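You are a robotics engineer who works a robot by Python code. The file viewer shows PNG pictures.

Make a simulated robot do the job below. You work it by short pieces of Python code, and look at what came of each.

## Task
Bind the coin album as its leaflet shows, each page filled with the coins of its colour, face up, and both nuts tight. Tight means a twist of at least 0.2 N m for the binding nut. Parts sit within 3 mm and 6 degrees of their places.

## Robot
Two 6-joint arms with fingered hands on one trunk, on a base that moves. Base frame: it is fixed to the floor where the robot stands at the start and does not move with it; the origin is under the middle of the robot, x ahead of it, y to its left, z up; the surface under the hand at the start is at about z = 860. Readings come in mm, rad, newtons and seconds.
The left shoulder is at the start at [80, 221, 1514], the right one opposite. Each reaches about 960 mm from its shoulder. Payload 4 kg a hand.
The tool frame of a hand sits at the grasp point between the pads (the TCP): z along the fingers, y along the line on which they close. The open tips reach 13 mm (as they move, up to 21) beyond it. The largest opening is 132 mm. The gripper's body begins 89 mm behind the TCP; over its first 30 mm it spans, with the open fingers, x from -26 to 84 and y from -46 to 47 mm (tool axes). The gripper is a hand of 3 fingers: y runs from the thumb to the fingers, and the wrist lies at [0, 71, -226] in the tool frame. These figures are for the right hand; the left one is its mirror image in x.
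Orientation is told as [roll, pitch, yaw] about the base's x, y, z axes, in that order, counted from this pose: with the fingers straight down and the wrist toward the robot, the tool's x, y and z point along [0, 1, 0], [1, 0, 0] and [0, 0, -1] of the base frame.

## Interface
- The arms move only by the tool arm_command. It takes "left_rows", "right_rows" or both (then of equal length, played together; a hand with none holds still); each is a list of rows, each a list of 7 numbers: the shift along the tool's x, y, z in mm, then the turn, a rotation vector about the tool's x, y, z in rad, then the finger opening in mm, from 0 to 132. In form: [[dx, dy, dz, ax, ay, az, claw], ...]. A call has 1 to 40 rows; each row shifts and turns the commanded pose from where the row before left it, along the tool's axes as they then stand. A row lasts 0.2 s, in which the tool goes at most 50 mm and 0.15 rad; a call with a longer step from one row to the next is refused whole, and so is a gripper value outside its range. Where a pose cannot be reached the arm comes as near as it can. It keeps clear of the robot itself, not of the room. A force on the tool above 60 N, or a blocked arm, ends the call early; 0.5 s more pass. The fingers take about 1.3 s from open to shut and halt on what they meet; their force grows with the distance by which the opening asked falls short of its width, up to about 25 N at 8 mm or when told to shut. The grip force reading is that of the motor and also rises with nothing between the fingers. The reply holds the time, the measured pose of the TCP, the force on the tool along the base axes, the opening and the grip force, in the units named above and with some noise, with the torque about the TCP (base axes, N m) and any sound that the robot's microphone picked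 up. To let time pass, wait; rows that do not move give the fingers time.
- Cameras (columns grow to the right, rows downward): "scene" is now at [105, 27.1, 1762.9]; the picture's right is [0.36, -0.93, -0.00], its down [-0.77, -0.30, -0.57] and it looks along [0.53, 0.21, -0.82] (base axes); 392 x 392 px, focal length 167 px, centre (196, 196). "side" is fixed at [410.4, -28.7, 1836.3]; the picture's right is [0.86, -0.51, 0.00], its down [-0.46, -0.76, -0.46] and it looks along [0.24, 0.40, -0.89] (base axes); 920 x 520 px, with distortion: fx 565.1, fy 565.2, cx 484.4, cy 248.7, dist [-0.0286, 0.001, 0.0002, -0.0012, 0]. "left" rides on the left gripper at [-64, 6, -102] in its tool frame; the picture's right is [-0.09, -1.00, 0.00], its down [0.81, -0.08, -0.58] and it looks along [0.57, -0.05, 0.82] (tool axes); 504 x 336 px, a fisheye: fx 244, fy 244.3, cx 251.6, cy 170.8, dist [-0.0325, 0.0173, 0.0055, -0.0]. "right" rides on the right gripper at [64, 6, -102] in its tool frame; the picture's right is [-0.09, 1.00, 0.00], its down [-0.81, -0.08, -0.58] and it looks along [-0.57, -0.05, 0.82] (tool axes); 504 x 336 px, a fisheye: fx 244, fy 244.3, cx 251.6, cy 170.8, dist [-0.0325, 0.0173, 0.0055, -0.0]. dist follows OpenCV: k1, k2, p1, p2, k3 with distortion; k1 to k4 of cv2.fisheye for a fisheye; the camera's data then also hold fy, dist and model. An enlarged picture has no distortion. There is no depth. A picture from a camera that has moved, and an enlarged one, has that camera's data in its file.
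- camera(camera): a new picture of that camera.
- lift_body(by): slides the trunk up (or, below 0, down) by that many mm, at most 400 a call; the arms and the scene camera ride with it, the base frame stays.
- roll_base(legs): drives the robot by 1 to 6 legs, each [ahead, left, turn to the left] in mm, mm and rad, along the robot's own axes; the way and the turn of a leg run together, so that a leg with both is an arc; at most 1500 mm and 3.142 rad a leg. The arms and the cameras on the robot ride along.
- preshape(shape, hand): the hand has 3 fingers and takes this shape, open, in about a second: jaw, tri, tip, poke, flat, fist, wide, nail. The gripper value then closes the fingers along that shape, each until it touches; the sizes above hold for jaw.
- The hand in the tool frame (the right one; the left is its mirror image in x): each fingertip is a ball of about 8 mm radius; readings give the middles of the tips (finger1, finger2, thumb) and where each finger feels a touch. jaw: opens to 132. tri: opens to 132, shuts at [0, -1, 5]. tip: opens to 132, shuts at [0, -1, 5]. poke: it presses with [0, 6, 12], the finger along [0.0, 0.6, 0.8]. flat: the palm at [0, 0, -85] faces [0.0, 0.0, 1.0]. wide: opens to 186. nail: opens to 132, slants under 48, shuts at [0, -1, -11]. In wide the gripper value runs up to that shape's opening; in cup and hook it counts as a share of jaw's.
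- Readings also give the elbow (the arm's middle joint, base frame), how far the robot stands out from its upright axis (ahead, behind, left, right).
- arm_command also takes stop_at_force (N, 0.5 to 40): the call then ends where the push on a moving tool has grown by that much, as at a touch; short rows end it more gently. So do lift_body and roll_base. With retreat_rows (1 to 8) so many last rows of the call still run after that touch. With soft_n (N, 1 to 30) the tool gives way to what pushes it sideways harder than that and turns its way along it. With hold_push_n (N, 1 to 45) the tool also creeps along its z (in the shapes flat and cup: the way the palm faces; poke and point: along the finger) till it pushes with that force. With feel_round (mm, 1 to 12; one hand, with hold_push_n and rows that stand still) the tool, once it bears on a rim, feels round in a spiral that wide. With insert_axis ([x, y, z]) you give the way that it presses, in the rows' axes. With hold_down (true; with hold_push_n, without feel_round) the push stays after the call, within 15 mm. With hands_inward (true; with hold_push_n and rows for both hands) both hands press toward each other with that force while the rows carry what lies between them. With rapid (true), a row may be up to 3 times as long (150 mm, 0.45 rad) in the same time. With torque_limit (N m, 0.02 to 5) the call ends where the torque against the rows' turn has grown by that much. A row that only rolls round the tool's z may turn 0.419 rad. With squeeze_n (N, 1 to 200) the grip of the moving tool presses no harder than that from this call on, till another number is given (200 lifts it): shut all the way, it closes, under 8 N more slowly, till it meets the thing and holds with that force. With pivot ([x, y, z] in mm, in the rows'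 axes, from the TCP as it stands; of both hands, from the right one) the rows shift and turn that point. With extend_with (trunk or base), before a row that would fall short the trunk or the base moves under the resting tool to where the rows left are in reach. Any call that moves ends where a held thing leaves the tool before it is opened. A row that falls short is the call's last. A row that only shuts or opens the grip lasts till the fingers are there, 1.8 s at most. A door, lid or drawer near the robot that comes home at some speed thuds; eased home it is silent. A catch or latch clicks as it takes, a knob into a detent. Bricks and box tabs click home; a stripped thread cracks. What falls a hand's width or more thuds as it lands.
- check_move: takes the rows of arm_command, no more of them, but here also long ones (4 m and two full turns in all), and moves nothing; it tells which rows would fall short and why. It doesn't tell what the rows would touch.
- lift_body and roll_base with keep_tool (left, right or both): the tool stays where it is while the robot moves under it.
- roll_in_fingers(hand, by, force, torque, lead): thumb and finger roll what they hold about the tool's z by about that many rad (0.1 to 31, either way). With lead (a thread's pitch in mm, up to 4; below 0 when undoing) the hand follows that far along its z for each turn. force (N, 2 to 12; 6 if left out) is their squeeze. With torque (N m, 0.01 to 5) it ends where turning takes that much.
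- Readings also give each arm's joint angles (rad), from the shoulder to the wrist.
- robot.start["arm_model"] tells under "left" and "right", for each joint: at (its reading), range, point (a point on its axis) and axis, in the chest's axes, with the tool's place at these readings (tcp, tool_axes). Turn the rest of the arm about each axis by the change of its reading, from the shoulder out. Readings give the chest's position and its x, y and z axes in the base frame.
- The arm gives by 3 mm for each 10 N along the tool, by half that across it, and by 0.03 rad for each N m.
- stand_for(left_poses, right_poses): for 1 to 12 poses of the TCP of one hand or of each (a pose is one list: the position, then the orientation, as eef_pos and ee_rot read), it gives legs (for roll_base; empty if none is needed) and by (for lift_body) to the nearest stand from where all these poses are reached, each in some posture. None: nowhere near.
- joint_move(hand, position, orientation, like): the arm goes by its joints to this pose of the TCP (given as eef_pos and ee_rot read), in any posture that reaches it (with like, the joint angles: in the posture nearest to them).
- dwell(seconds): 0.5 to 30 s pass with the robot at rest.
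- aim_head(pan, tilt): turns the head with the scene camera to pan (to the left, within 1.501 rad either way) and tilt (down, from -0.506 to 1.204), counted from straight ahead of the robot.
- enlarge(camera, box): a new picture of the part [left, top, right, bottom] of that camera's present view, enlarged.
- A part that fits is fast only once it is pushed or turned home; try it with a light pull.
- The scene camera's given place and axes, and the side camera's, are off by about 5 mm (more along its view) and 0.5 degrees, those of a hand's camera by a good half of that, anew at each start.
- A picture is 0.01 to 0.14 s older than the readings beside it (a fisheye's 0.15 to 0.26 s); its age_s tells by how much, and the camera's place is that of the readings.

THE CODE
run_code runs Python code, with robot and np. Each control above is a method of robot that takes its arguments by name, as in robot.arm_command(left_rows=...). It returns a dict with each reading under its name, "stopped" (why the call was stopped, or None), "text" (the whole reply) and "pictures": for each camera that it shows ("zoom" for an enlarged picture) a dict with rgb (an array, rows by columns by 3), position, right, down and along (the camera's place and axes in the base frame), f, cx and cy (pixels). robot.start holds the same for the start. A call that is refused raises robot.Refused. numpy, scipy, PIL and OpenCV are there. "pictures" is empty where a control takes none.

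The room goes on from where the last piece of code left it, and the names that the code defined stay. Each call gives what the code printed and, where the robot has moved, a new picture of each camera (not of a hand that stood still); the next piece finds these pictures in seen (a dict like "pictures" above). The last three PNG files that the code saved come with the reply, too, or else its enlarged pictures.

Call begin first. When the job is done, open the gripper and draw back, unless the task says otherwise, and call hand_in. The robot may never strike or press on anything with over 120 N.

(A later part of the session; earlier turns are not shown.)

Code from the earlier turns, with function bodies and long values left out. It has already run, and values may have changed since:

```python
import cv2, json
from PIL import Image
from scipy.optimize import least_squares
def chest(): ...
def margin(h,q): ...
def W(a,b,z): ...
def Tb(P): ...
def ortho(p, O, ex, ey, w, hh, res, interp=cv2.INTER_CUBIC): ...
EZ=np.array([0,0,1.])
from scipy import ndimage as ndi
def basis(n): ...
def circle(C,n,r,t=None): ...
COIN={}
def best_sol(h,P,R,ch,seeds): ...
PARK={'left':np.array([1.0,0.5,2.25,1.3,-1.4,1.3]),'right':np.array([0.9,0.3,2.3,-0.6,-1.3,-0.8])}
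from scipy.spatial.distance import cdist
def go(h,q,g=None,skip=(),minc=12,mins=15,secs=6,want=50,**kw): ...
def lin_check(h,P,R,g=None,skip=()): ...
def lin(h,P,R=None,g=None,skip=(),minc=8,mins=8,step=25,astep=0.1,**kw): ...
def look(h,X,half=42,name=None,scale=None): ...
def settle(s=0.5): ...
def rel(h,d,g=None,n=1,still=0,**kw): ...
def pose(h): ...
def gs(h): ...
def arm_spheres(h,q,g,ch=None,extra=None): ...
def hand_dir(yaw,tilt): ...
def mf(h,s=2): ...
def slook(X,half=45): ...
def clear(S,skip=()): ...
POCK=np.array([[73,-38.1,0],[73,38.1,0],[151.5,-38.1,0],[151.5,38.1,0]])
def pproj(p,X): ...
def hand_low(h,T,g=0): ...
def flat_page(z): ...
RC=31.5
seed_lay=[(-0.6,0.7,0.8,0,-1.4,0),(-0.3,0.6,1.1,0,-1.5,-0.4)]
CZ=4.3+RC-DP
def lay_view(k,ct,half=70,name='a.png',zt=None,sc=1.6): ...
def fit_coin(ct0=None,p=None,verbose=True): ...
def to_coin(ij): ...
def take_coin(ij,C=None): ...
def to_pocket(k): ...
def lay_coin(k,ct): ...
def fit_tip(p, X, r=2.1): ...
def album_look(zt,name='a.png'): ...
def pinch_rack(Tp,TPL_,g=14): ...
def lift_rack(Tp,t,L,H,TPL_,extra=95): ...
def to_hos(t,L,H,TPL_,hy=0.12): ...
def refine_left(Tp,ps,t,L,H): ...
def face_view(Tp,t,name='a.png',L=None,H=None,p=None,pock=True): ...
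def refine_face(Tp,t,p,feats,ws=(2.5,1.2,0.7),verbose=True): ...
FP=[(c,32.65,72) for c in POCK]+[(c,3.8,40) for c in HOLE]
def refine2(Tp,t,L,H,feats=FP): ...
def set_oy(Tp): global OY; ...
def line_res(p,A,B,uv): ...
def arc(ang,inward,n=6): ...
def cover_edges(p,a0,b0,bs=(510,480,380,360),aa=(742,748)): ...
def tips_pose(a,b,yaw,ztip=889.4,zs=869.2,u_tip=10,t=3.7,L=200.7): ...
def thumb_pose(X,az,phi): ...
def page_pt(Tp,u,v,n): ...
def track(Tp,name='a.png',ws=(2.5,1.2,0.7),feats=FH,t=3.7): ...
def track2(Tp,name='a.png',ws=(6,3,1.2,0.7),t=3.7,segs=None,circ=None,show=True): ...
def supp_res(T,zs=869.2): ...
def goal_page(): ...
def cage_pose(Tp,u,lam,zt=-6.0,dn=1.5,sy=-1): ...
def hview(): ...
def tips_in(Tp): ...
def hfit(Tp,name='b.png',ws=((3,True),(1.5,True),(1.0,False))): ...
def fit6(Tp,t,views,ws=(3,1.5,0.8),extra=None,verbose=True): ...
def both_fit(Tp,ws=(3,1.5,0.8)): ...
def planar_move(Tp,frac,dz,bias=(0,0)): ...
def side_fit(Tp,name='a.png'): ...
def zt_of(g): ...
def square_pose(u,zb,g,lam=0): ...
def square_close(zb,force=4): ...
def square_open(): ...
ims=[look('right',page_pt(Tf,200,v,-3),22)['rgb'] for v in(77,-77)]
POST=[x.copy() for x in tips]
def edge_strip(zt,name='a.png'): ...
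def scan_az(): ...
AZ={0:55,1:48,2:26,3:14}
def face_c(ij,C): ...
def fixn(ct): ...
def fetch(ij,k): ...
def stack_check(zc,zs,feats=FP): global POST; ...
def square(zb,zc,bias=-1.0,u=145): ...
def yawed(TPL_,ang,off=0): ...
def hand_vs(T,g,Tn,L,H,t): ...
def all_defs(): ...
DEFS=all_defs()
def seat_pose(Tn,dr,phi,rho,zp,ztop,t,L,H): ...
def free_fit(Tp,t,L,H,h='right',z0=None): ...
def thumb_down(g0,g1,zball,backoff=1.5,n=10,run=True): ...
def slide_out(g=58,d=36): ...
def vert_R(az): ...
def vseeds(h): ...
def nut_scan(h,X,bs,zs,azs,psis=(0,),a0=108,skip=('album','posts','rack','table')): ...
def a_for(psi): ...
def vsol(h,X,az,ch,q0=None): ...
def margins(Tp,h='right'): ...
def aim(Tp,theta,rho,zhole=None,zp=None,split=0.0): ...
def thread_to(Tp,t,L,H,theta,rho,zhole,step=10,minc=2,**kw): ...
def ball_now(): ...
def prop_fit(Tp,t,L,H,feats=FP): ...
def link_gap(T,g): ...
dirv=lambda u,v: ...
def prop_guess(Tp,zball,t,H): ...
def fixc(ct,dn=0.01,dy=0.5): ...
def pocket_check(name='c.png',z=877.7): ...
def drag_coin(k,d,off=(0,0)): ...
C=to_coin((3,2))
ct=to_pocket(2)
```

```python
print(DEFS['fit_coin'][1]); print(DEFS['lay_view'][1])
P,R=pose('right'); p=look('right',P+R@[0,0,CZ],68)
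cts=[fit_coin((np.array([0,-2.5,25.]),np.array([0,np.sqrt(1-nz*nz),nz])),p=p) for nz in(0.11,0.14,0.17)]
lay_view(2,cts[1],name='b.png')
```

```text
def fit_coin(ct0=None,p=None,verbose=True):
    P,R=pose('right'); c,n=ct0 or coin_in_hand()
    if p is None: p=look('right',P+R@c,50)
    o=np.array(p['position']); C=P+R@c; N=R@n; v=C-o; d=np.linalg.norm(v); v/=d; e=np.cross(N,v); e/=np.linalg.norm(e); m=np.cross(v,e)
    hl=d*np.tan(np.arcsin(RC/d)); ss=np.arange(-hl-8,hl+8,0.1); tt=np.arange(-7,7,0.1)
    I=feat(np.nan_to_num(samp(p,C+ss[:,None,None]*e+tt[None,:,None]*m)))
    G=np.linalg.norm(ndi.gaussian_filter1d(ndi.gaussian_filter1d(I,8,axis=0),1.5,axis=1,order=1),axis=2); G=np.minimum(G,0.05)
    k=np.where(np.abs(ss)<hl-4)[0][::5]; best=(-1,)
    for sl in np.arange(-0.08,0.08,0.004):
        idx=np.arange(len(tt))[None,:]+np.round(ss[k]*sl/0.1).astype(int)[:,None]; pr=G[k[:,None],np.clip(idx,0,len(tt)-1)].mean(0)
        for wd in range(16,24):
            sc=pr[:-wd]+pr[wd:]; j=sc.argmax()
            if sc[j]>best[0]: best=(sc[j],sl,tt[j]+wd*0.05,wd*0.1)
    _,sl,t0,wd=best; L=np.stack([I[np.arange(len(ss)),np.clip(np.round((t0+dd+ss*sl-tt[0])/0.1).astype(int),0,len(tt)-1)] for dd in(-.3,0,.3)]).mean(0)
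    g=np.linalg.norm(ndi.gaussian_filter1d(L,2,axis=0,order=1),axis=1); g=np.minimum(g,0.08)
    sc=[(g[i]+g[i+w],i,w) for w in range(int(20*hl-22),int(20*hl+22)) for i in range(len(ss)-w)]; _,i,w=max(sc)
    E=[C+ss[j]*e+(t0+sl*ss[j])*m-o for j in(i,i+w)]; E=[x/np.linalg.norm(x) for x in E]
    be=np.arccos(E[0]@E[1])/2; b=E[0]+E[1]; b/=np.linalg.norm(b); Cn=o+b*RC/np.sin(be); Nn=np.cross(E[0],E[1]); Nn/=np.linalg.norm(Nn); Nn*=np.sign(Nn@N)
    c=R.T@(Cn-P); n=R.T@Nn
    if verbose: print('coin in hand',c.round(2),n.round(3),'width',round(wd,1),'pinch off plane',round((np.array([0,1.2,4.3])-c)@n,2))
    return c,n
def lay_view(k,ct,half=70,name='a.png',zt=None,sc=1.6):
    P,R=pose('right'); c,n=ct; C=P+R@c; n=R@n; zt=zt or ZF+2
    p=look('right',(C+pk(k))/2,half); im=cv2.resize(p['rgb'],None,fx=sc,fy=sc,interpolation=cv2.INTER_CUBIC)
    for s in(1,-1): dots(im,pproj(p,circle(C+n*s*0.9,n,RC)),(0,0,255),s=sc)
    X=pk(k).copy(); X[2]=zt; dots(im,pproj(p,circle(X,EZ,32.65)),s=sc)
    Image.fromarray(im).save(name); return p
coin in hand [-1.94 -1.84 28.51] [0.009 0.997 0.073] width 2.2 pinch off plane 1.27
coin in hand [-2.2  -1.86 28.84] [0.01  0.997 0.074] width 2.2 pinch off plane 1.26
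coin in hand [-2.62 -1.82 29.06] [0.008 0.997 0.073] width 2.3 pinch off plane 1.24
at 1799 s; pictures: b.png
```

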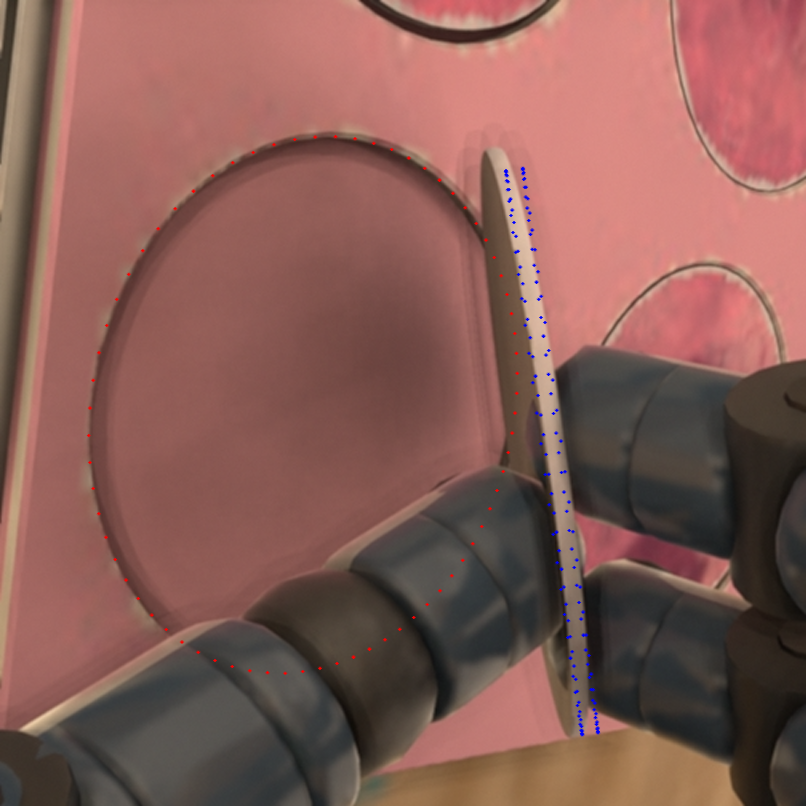

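```python
from scipy.optimize import minimize
def fit_coin2(c0=(0,-2.5,25.),nzs=(0.08,0.12,0.16,0.2)):
    P,R=pose('right'); p=look('right',P+R@[0,0,CZ],68); I=np.log(p['rgb'].astype(float)+10); o=np.array(p['position'])
    def mk(s):
        gx=ndi.gaussian_filter(I,(s,s,0),order=(0,1,0)); gy=ndi.gaussian_filter(I,(s,s,0),order=(1,0,0)); return gx,gy
    def score(x,G,cap):
        n=np.array([x[3]/100,0,x[4]/100]); n[1]=np.sqrt(1-n@n); C=P+R@x[:3]; N=R@n; sg=np.sign((o-C)@N); tot=0
        for s in(sg,-sg):
            X=circle(C+N*s*0.9,N,RC); u=pproj(p,X); tg=np.roll(u,-1,0)-np.roll(u,1,0); tg/=np.linalg.norm(tg,axis=1)[:,None]
            w=np.ones(len(X)) if s==sg else ((X-C)@(o-C)>RC**2)*1.0
            g=np.stack([ndi.map_coordinates(G[0][...,k],[u[:,1],u[:,0]],order=1)*-tg[:,1]+ndi.map_coordinates(G[1][...,k],[u[:,1],u[:,0]],order=1)*tg[:,0] for k in range(3)],1)
            tot+=(w*np.tanh(np.linalg.norm(g,axis=1)/cap)).sum()
        return -tot
    G2,G1=mk(2.5),mk(1.2); out=[]
    for nz in nzs:
      for dx,dz in((0,0),(1.5,-1.5),(-1.5,1.5)):
        x=np.array([c0[0]+dx,0.6-nz*(c0[2]+dz-4.3),c0[2]+dz,0.5,nz*100])
        for G,cap,st in((G2,0.05,1.0),(G1,0.1,0.4)):
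            r=minimize(score,x,args=(G,cap),method='Nelder-Mead',options=dict(initial_simplex=np.vstack([x,x+np.diag([st,st/2,st,st,st*2])]),maxfev=350)); x=r.x
        out.append((r.fun,x))
    out.sort(key=lambda a:a[0]); print([(round(f,1),x.round(1).tolist()) for f,x in out[:4]]); x=out[0][1]; n=np.array([x[3]/100,0,x[4]/100]); n[1]=np.sqrt(1-n@n); return x[:3],n
ct=fit_coin2(); lay_view(2,ct,name='b.png'); print(ct,(np.array([0,0.3,4.3])-ct[0])@ct[1])
```

```text
[(np.float64(-90.3), [-21.4, -4.7, 63.5, -0.2, 8.6]), (np.float64(-90.3), [-21.3, -4.7, 63.3, -0.2, 8.5]), (np.float64(-90.3), [-21.3, -4.7, 63.3, -0.2, 8.5]), (np.float64(-88.8), [-20.5, -5.1, 69.6, 0.3, 9.0])]
(array([-21.369,  -4.693,  63.455]), array([-0.002,  0.996,  0.086])) -0.12961917237583265
at 1799 s; pictures: b.png
```

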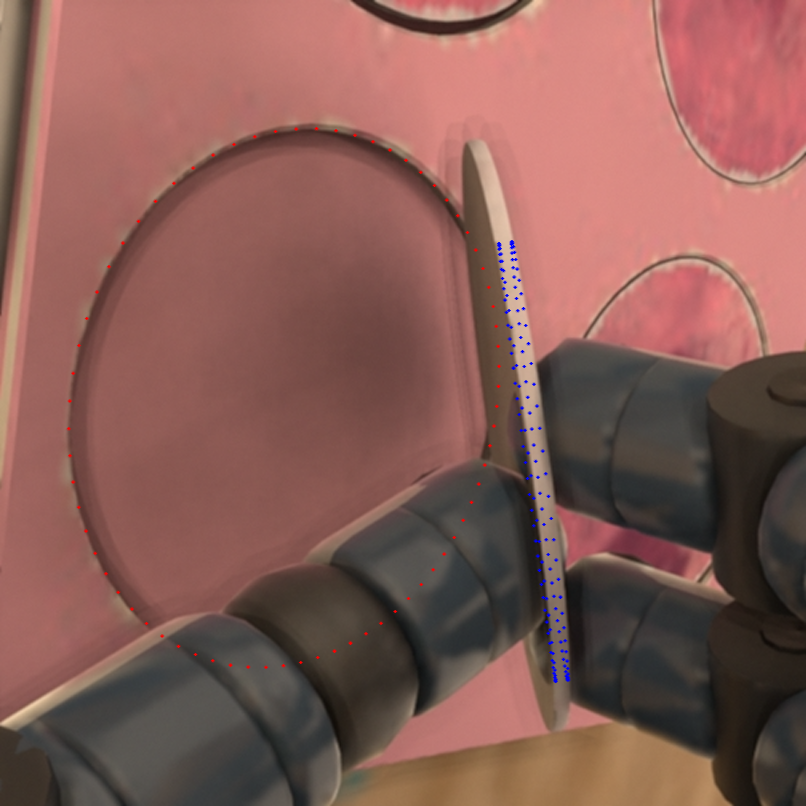

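```python
p=lay_view(2,ct,name='b.png'); P,R=pose('right')
lo=np.array([(463,150),(462,200),(467,270),(476,350),(486,440),(524,640),(535,690),(545,722),(475,160),(487,205),(503,290),(517,380),(530,460),(545,580),(553,670),(466,141),(550,730)])/1.6
hi=np.array([(487,152),(503,205),(521,290),(537,375),(550,465),(564,590),(569,680),(565,720),(479,140),(561,729)])/1.6
def dense(C,N):
    e1,e2,N=basis(N); a=np.linspace(0,2*np.pi,3000); return C+RC*(np.cos(a)[:,None]*e1+np.sin(a)[:,None]*e2)
def rs_(x):
    n=np.array([x[3]/100,0,x[4]/100]); n[1]=np.sqrt(1-n@n); C=P+R@x[:3]; N=R@n
    return np.r_[cdist(lo,pproj(p,dense(C-N*0.9,N))).min(1),cdist(hi,pproj(p,dense(C+N*0.9,N))).min(1)]
s=least_squares(rs_,[0,-2.8,25,0.5,14],diff_step=None,x_scale=1,method='trf'); print(s.x.round(2),np.abs(s.fun).round(1))
x=s.x; n=np.array([x[3]/100,0,x[4]/100]); n[1]=np.sqrt(1-n@n); ct=(x[:3],n); lay_view(2,ct,name='b.png'); print((np.array([0,0.3,4.3])-ct[0])@ct[1])
```

```text
[ 1.03 -4.05 24.87 -2.14 15.32] [1.3 0.4 0.1 0.1 1.4 1.2 1.  1.2 0.9 1.3 0.8 0.2 0.9 1.  1.1 0.7 0.4 1.9 1.5 1.2 0.2 0.2 0.3 0.9 2.3 0.7 1.9]
1.1700203213757039
at 1799 s; pictures: b.png
```

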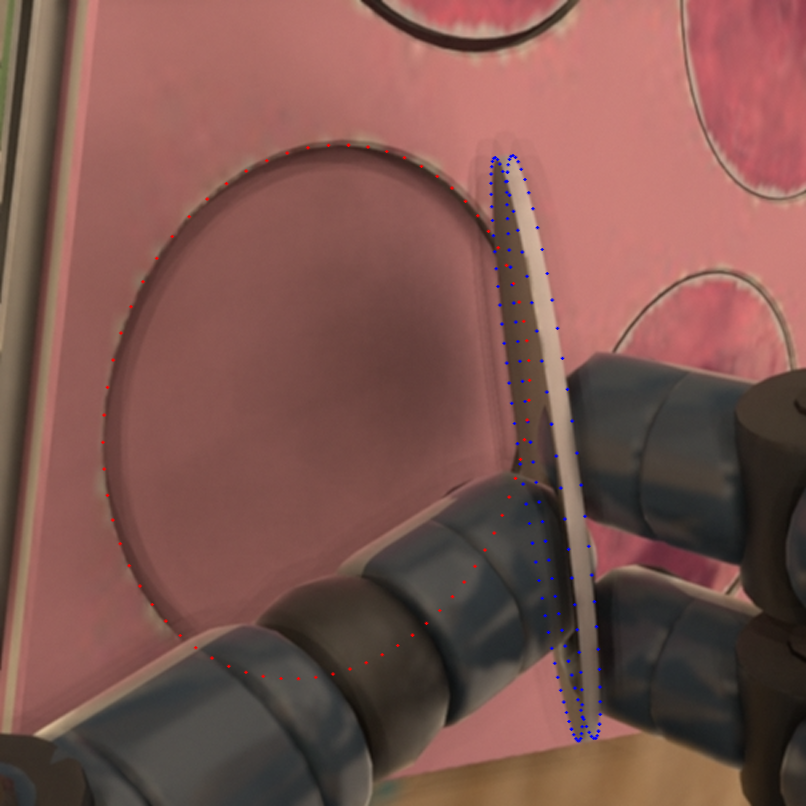

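```python
exec(DEFS['lay_coin'][1].replace("<4 and ct[1][1]>0.99","<5 and ct[1][1]>0.98"))
lay_coin(2,(ct[0]+[0,0.4,0],np.array([-0.01,0.9885,0.151])))
```

```text
rim [781.8 378.8 877.7] r 32.65 inl 101 / 144
gap 1.9 side -1.9 dz 5.5 tilt 44.4 ct [-0.8 -1.5 23.5] [0.007 0.997 0.072] F [-0.9, 0.1, 1.1]
thumb 54.07623972518185 36.9828150890135 -0.9575298840592588
at 1813 s; pictures: scene, right, side, a.png, b.png
```

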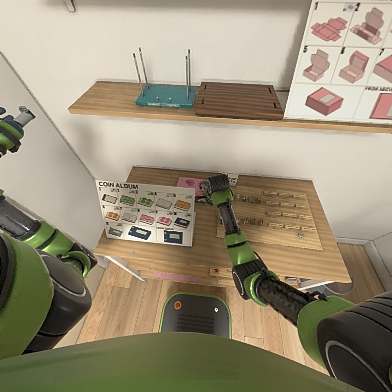

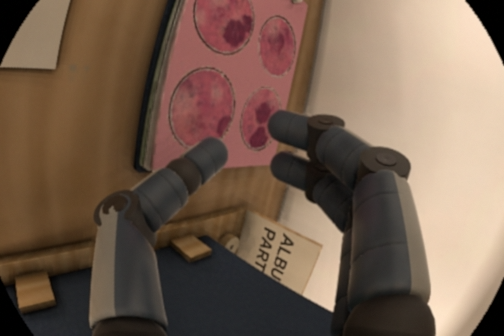

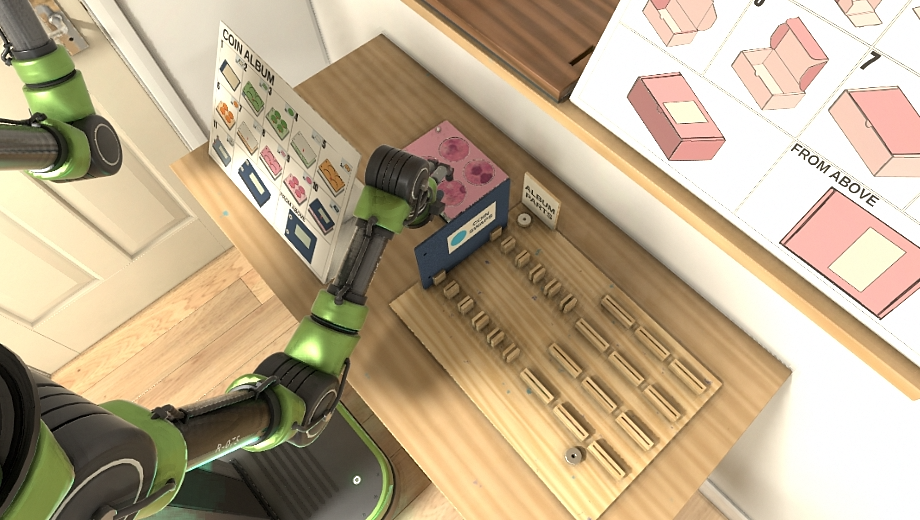

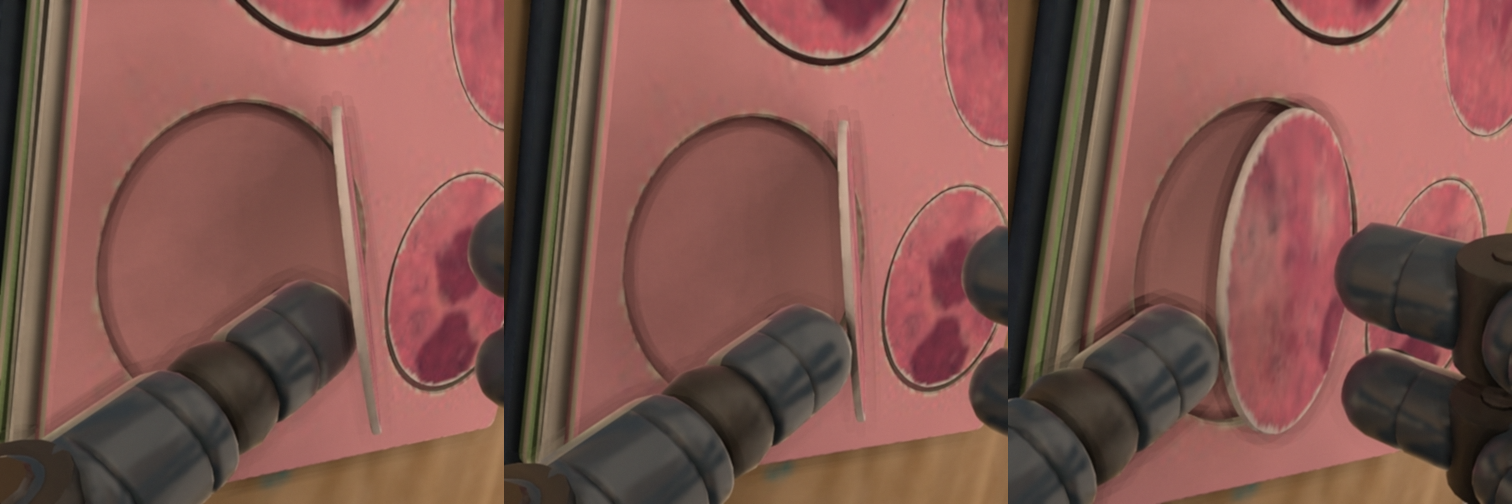

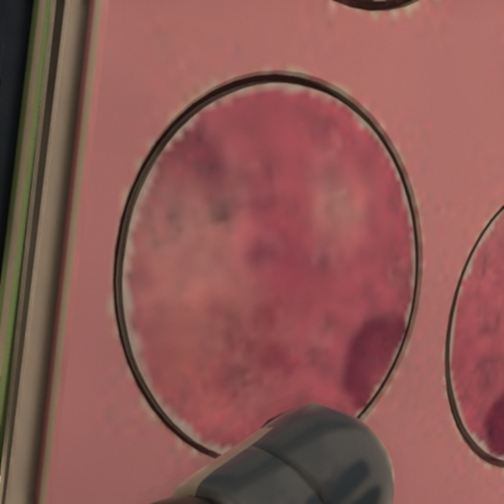

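```python
print(go('right',PARK['right'],30,secs=10)); pocket_check('d.png')
square(872.5,875.75,bias=-0.7); Image.open('b.png').save('e.png')
p=slook((POST[0]+POST[1])/2); print(Tb(np.array([fit_tip(p,X) for X in POST])).round(1))
Image.fromarray(np.vstack([edge_strip(z) for z in (862,866,873.5,876)])).save('a.png')
Tp=refine_face(flat_page(875.85),3.7,slook(W(820,430,870),56),FP[4:]+[(c,32.9,n) for c,r,n in FP[:4]]); PK=[page_pt(Tp,c[0],c[1],0) for c in POCK]; pocket_check('c.png'); Image.open('e.png').save('b.png')
```

```text
path clearances [23, 53, 73, 45, 74]
((21.5, 'rack'), 359.1, 0.23)
path clearances [84, 47, 80, 58, 47, 41, 23]
((20.4, 'leaflet'), 331.9, 0.25)
((22.6, 'leaflet'), 332.3, 0.43)
[[157.1, -94.2, 17.5], [133.3, -95.1, 17.2], [145.6, 95.8, 19.0]]
w 152.8 g 0.1 tips [[12.7, 86.4, -1.7], [-12.6, 85.6, -1.1], [-0.5, -86.8, -2.5]] touch None F [1.2, 0.1, 1.6]
w 146.1 g 2.0 tips [[12.3, 83.5, 0.1], [-11.0, 81.8, 1.1], [0.2, -83.8, -0.8]] touch [[12.0, 76.9, -4.4], [-10.7, 77.1, -5.8], [-0.1, -77.4, -5.2]] F [0.3, 0.9, 2.1]
[0.166 0.054 1.8  ]
[[157.4, -84.9, -0.8], [134.1, -83.3, -1.8], [144.9, 82.4, -0.2]]
((20.2, 'leaflet'), 332.7, 0.4)
path clearances [23, 41, 40, 42, 52, 46]
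((18.6, 'leaflet'), 333.1, 0.27)
[[778.1 518.2 889.4]
 [869.9 515.6 889.4]]
face inliers 257 / 362 holes [[779.7, 520.9, 875.8], [869.6, 516.1, 875.8]]
at 1863 s; pictures: scene, right, side, a.png, c.png, b.png
```

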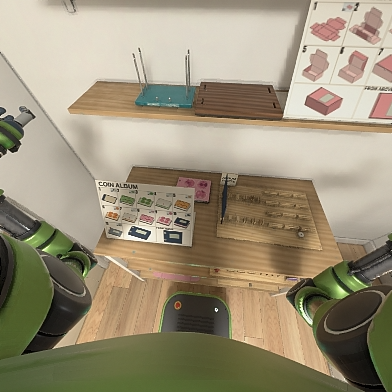

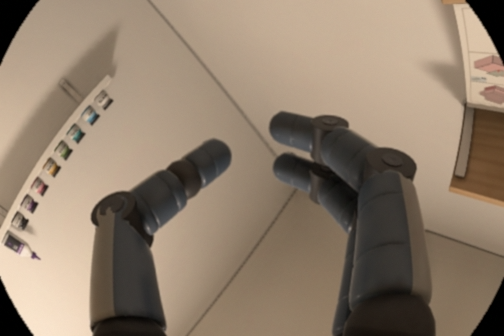

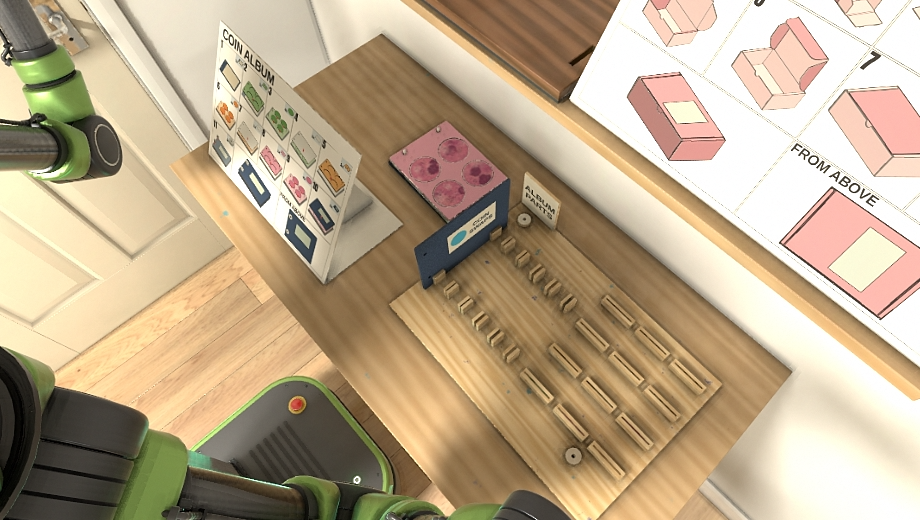

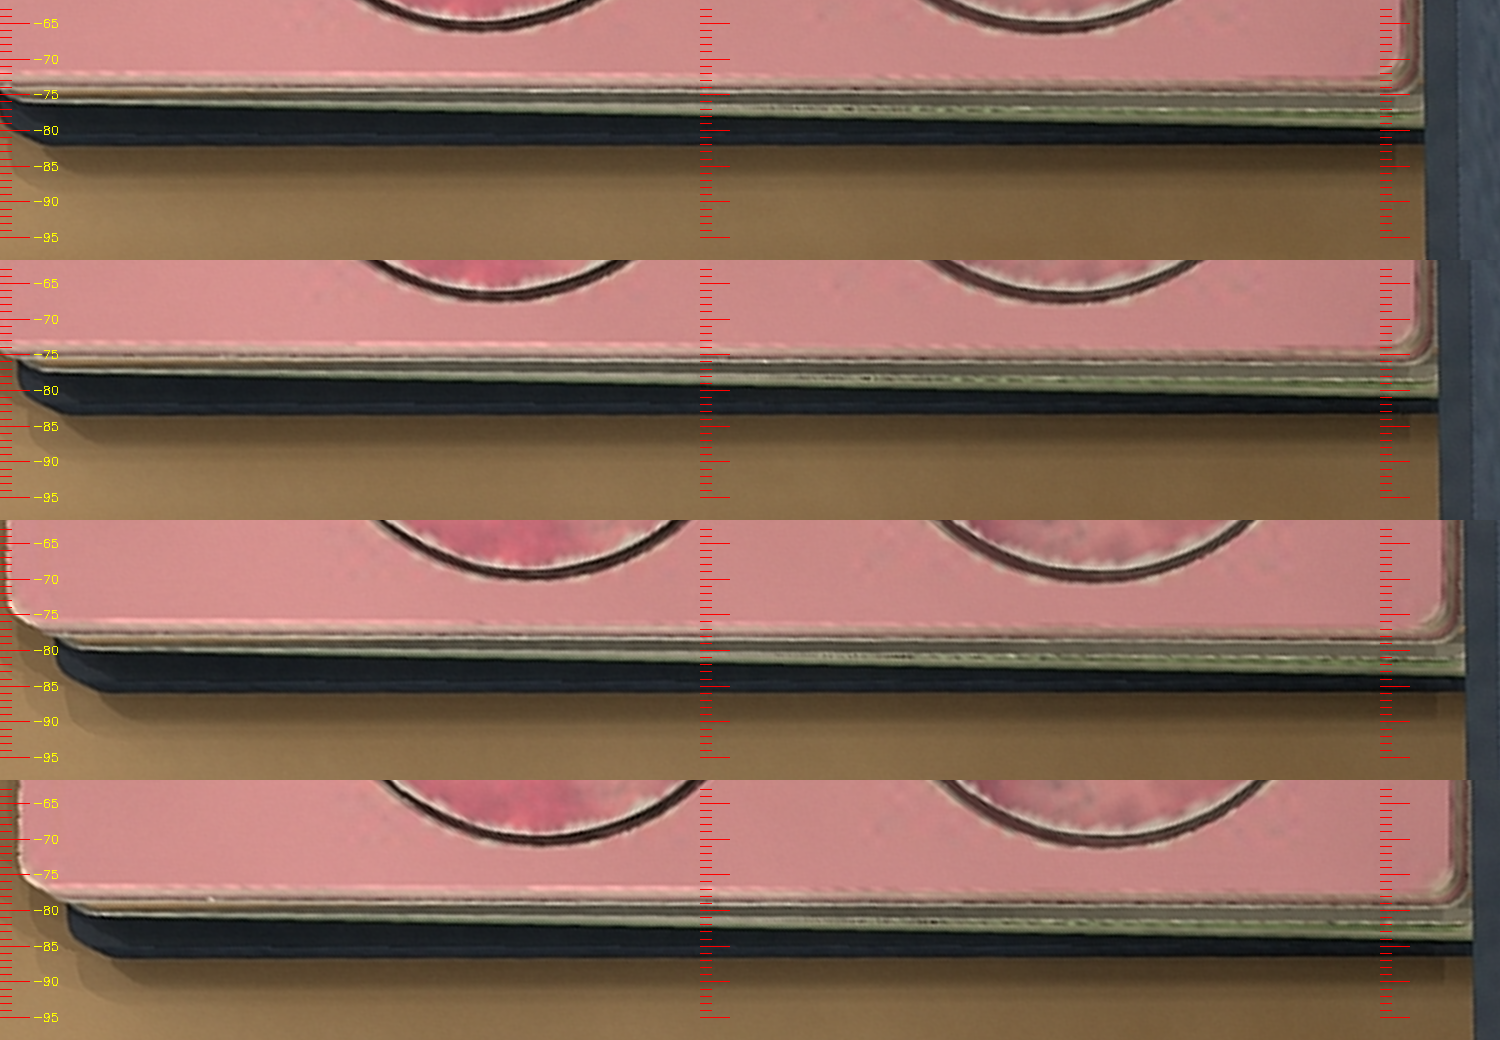

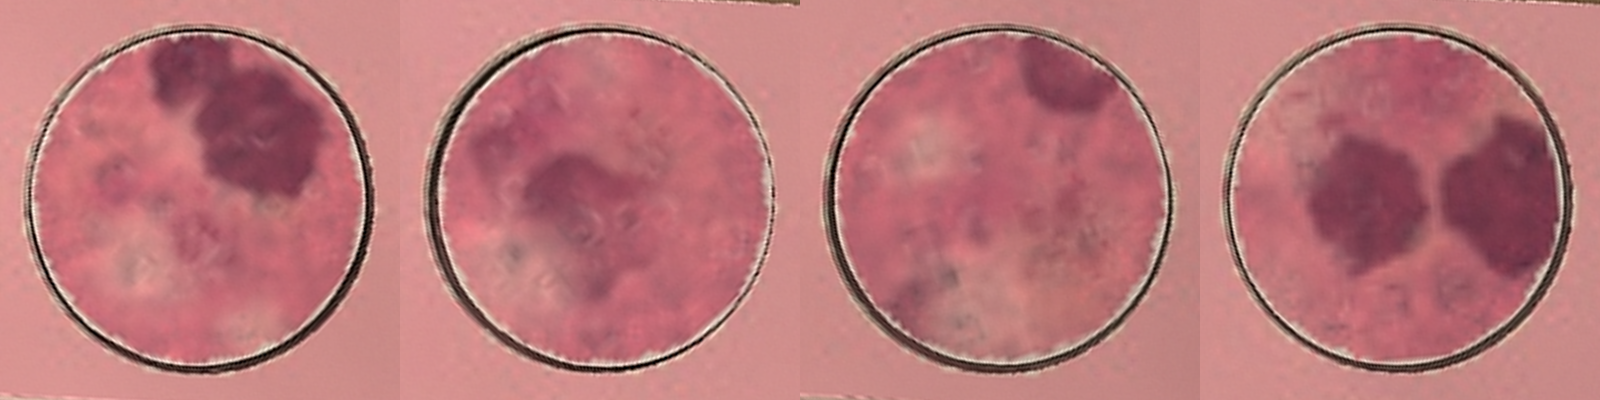

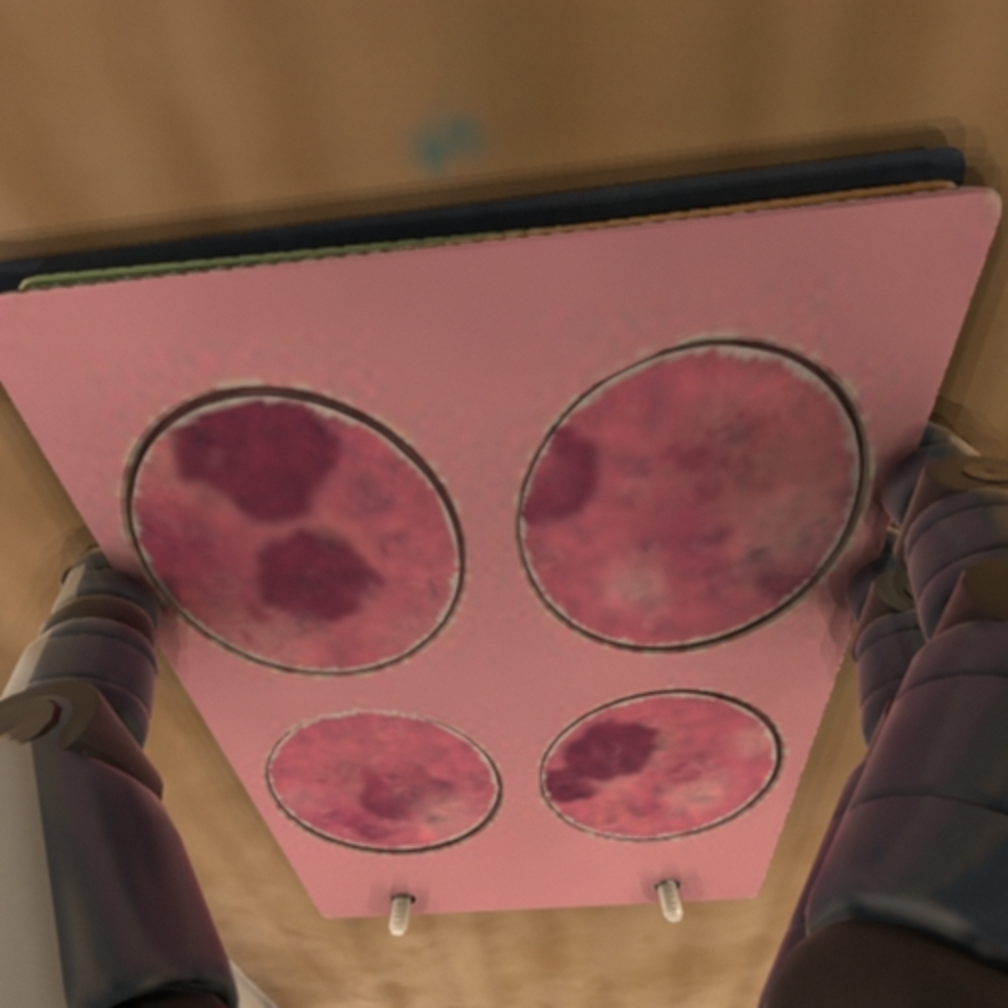

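```python
F_=flat_page(871); R=hand_dir(14,33); X=page_pt(F_,185,-77,0)+[0,0,22]-R[:,2]*12
q=best_sol('right',X+[0,0,50],R,chest(),seed_lay); print(q,clear(arm_spheres('right',q,70)),lin_check)
q2=best_sol('right',X,R,chest(),seed_lay); print(clear(arm_spheres('right',q2,50)),hand_low('right',(X,R),50))
for az in(8,14,20,26):
  for dz in(0,10,20):
    R=hand_dir(az,33); X=page_pt(F_,160,-77,0)+[0,0,30+dz]-R[:,2]*10; q2=best_sol('right',X,R,chest(),seed_lay); print(az,dz,clear(arm_spheres('right',q2,20)),round(margin('right',q2),2),Tb(X+R@[64,6,-102]).round(0))
```

```text
[-0.433  0.176  1.753 -0.054 -1.639  0.176] (14.6, 'rack') <function lin_check at 0x7f96309d9e40>
(-0.3, 'table') (np.float64(859.6), array([715., 343., 869.]))
8 0 (-6.3, 'leaflet') 0.49 [642. 424. 967.]
8 10 (-3.1, 'leaflet') 0.46 [642. 424. 977.]
8 20 (0.4, 'leaflet') 0.43 [642. 424. 987.]
14 0 (3.0, 'album') 0.5 [637. 414. 967.]
14 10 (8.3, 'leaflet') 0.47 [637. 414. 977.]
14 20 (10.7, 'leaflet') 0.44 [637. 414. 987.]
20 0 (2.8, 'album') 0.5 [634. 403. 967.]
20 10 (12.1, 'album') 0.47 [634. 403. 977.]
20 20 (21.9, 'album') 0.45 [634. 403. 987.]
26 0 (2.5, 'album') 0.5 [631. 392. 967.]
26 10 (12.0, 'album') 0.47 [631. 392. 977.]
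26 20 (14.9, 'rack') 0.45 [631. 392. 987.]
at 1863 s; pictures: none, as the robot has not moved
```

```python
R=hand_dir(20,33); X=page_pt(F_,160,-77,0)+[0,0,42]-R[:,2]*10
q=best_sol('right',X+[0,0,45],R,chest(),seed_lay); print(go('right',q,50,secs=10)); print(lin('right',X,R,50,skip=('album','table'),step=10)); settle()
def edge_face(name='a.png',us=(20,100,180),half=32):
    ims=[]; F0=flat_page(869)
    for u in us:
        C=page_pt(F0,u,-77.15,0); p=look('right',C,half); d=(C-np.array(p['position']))@F0[1]; k=-d[2]/d[1]
        im=ortho(p,C,F0[1][:,0],-EZ,400,520,0.06).copy()
        for z in(860,864.5,868.2,869.2,872.9,873.9,877.6):
            j=int(round(260-(z-869)/0.06)); im[j,:25]=(255,0,0); im[j,-25:]=(255,0,0); cv2.putText(im,str(z),(27,j+4),0,0.35,(255,255,0))
        cv2.putText(im,'u=%d dz/dv=%.2f'%(u,k),(100,15),0,0.5,(255,255,0)); ims.append(im)
    Image.fromarray(np.hstack(ims)).save(name)
edge_face(us=(20,70,120,185)); Image.fromarray(look('right',page_pt(F_,120,-77,0),130)['rgb']).resize((1008,1008),Image.BICUBIC).save('b.png')
```

```text
path clearances [92, 48, 52, 67, 44, 29]
((27.9, 'leaflet'), 362.6, 0.26)
((21.4, 'leaflet'), 364.2, 0.39)
at 1873 s; pictures: scene, right, side, a.png, b.png
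```

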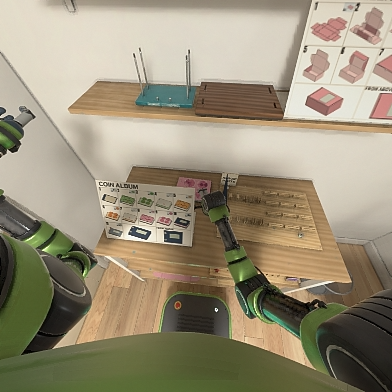

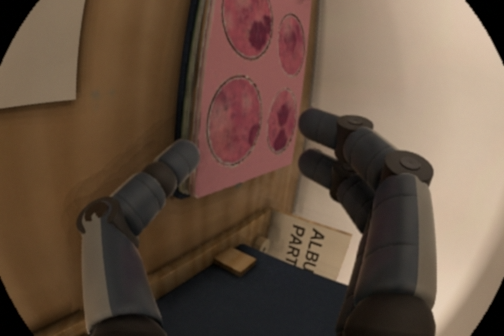

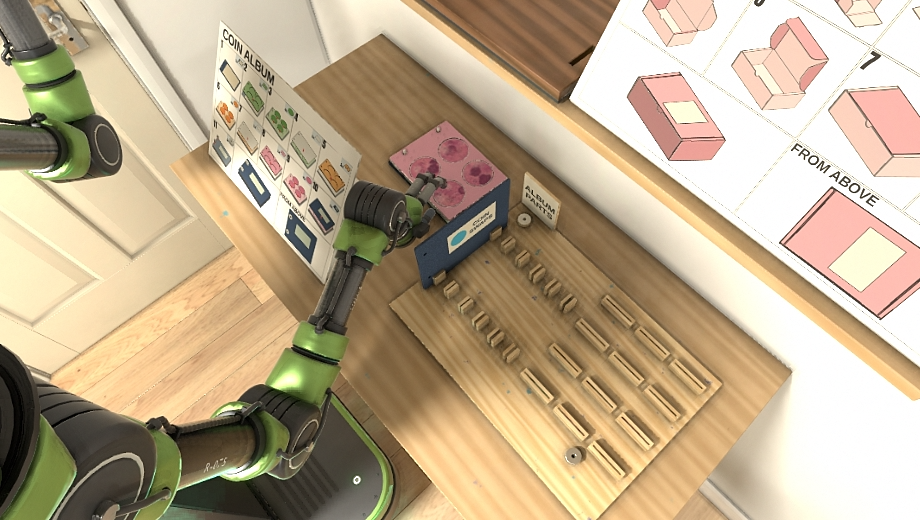

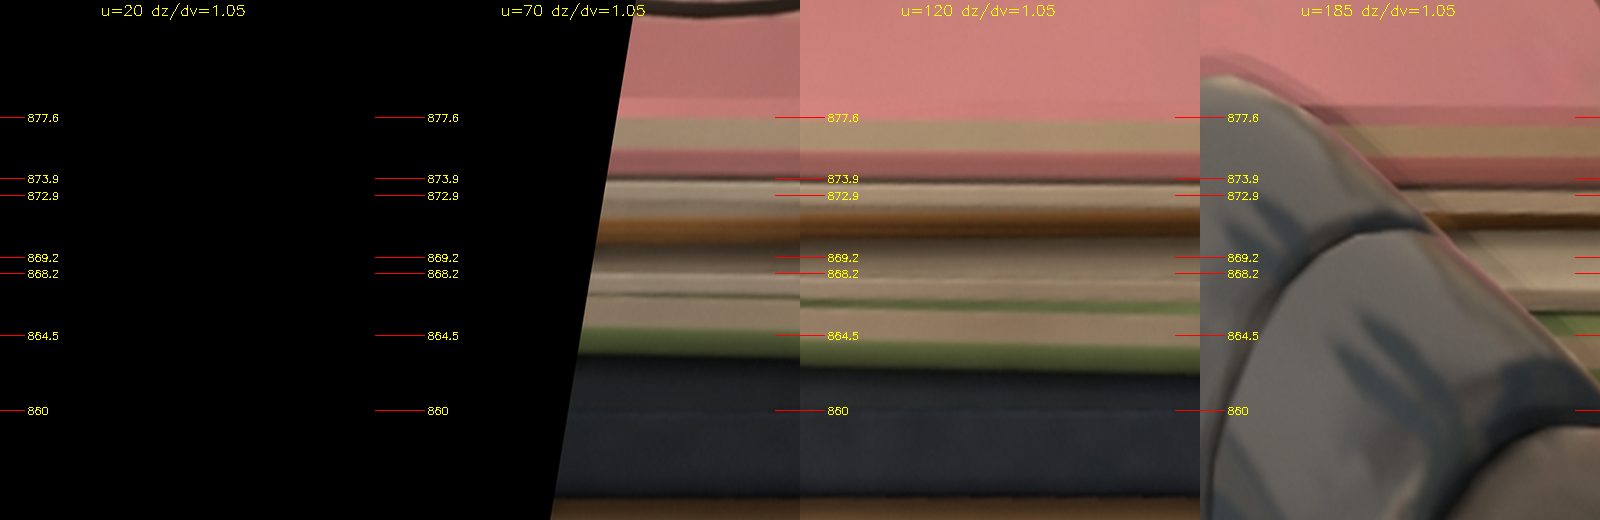

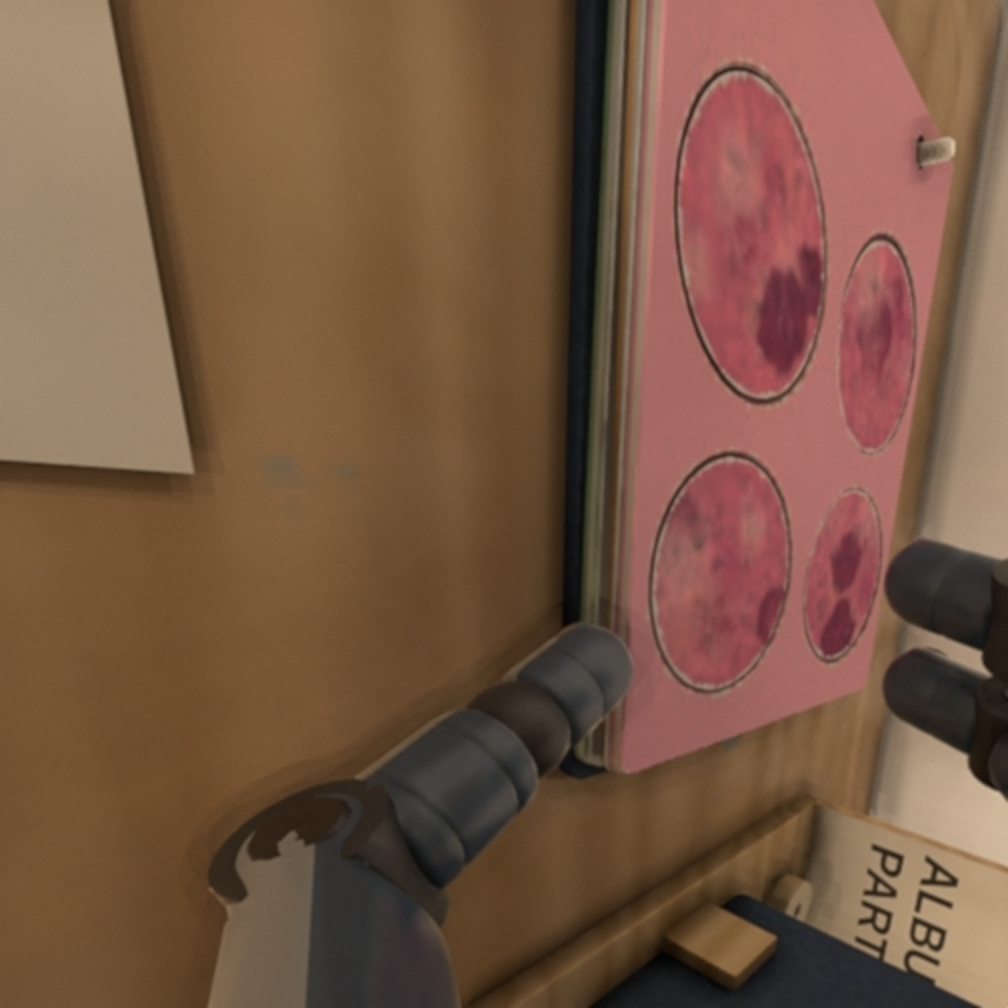

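```python
F0=flat_page(873.2); vv=F0[1][:,1]
T=thumb_pose(page_pt(F0,186,-77.15-16,0),22,42)
print(lin('right',T[0]+[0,0,14],T[1],20,skip=('album','table'),step=8)); settle(); print(hand_low('right',T,20))
r=lin('right',*T,20,skip=('album','table'),step=2,stop_at_force=1.5); settle(); gs('right'); print(((ball_now()-F0[0])@F0[1]).round(1))
edge_face('a.png',us=(90,130,165))
r=rel('right',vv*6.0,n=15,stop_at_force=5); print(mf('right',1)); gs('right'); print(((ball_now()-F0[0])@F0[1]).round(1)); edge_face('b.png',us=(90,130,165))
```

```text
((12.5, 'rack'), 363.8, 0.31)
(np.float64(864.6), array([724., 349., 874.]))
w 20.5 g 0.0 tips [[11.5, 17.7, 5.7], [-12.0, 17.9, 5.0], [0.1, -18.7, 3.7]] touch None F [0.1, 0.3, 0.6]
[185.2 -92.7   0.5]
[-2.384 -0.011  1.24 ]
w 20.1 g 0.0 tips [[11.5, 17.7, 5.7], [-12.0, 17.9, 5.0], [0.1, -18.7, 3.7]] touch [None, None, [-4.6, -20.6, 14.7]] F [-1.8, -0.3, 0.3]
[186.5 -87.1   0.1]
at 1882 s; pictures: scene, right, side, a.png, b.png
```

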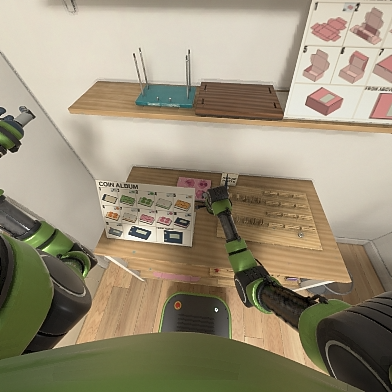

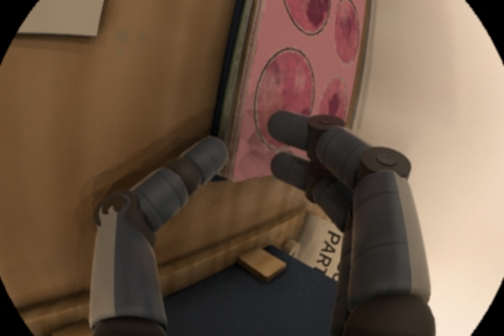

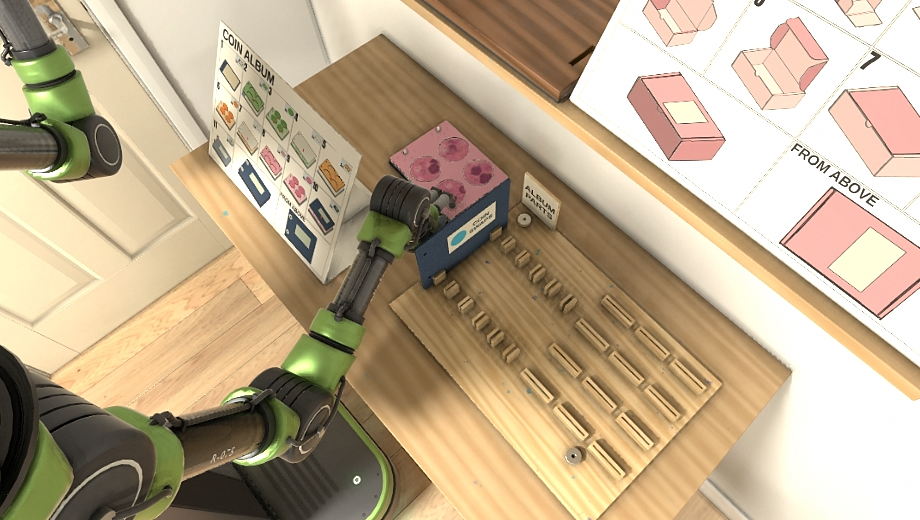

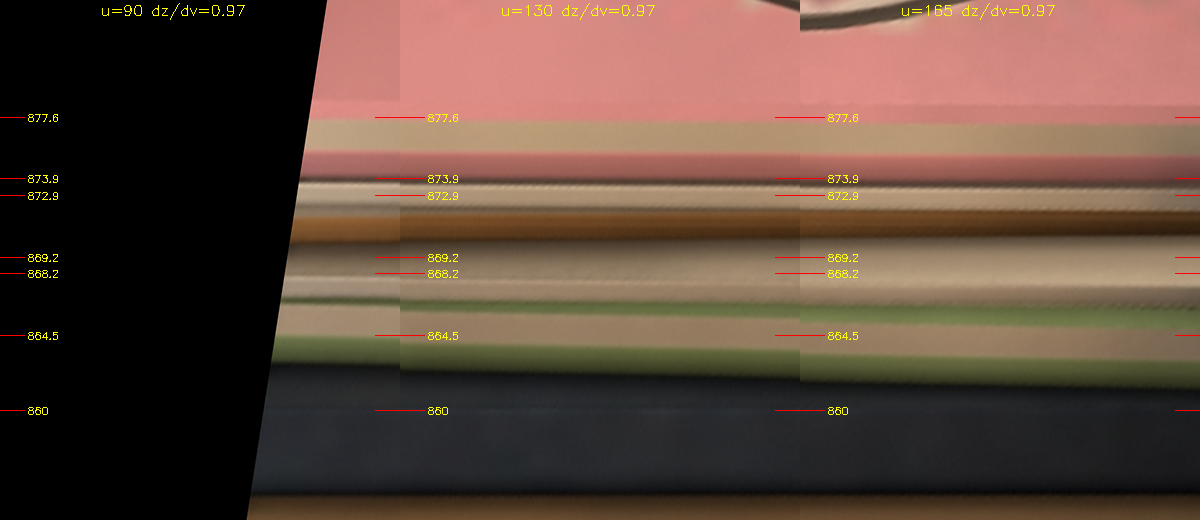

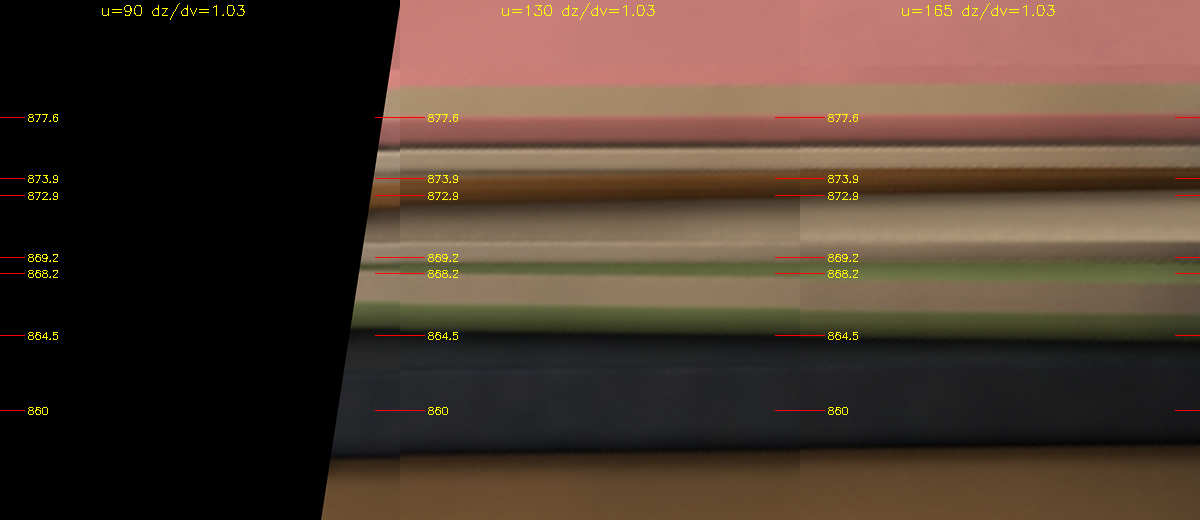

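```python
rel('right',-vv*4,n=4); settle()
T=thumb_pose(page_pt(F0,186,-77.15-12,0)+[0,0,1.5],22,36); print(hand_low('right',T,20))
print(lin('right',*T,20,skip=('album','table'),step=2,astep=0.02,stop_at_force=1.5)); settle(); gs('right'); print(((ball_now()-F0[0])@F0[1]).round(1))
ims=[]
for i in range(3):
    r=rel('right',vv*(2.0 if i==0 else 1.5),n=5,stop_at_force=5); print(mf('right',1)); gs('right'); print(((ball_now()-F0[0])@F0[1]).round(1)); edge_face('c.png',us=(160,)); ims.append(np.array(Image.open('c.png')))
Image.fromarray(np.hstack(ims)).save('c.png')
```

```text
(np.float64(866.0), array([717., 344., 876.]))
Traceback (most recent call last):
  File "code281", line 3, in <module>
    print(lin('right',*T,20,skip=('album','table'),step=2,astep=0.02,stop_at_force=1.5)); settle(); gs('right'); print(((ball_now()-F0[0])@F0[1]).round(1))
          ~~~^^^^^^^^^^^^^^^^^^^^^^^^^^^^^^^^^^^^^^^^^^^^^^^^^^^^^^^^^^^^^^^^^^^^^^^^^^
  File "code41", line 12, in lin
    if c[0][0]<minc or c[1]<mins or c[2]<0.02: raise Exception('lin check %s'%(c,))
                                               ^^^^^^^^^^^^^^^^^^^^^^^^^^^^^^^^^^^^
Exception: lin check ((5.9, 'rack'), 365.9, 0.41)
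at 1884 s; pictures: scene, side
```

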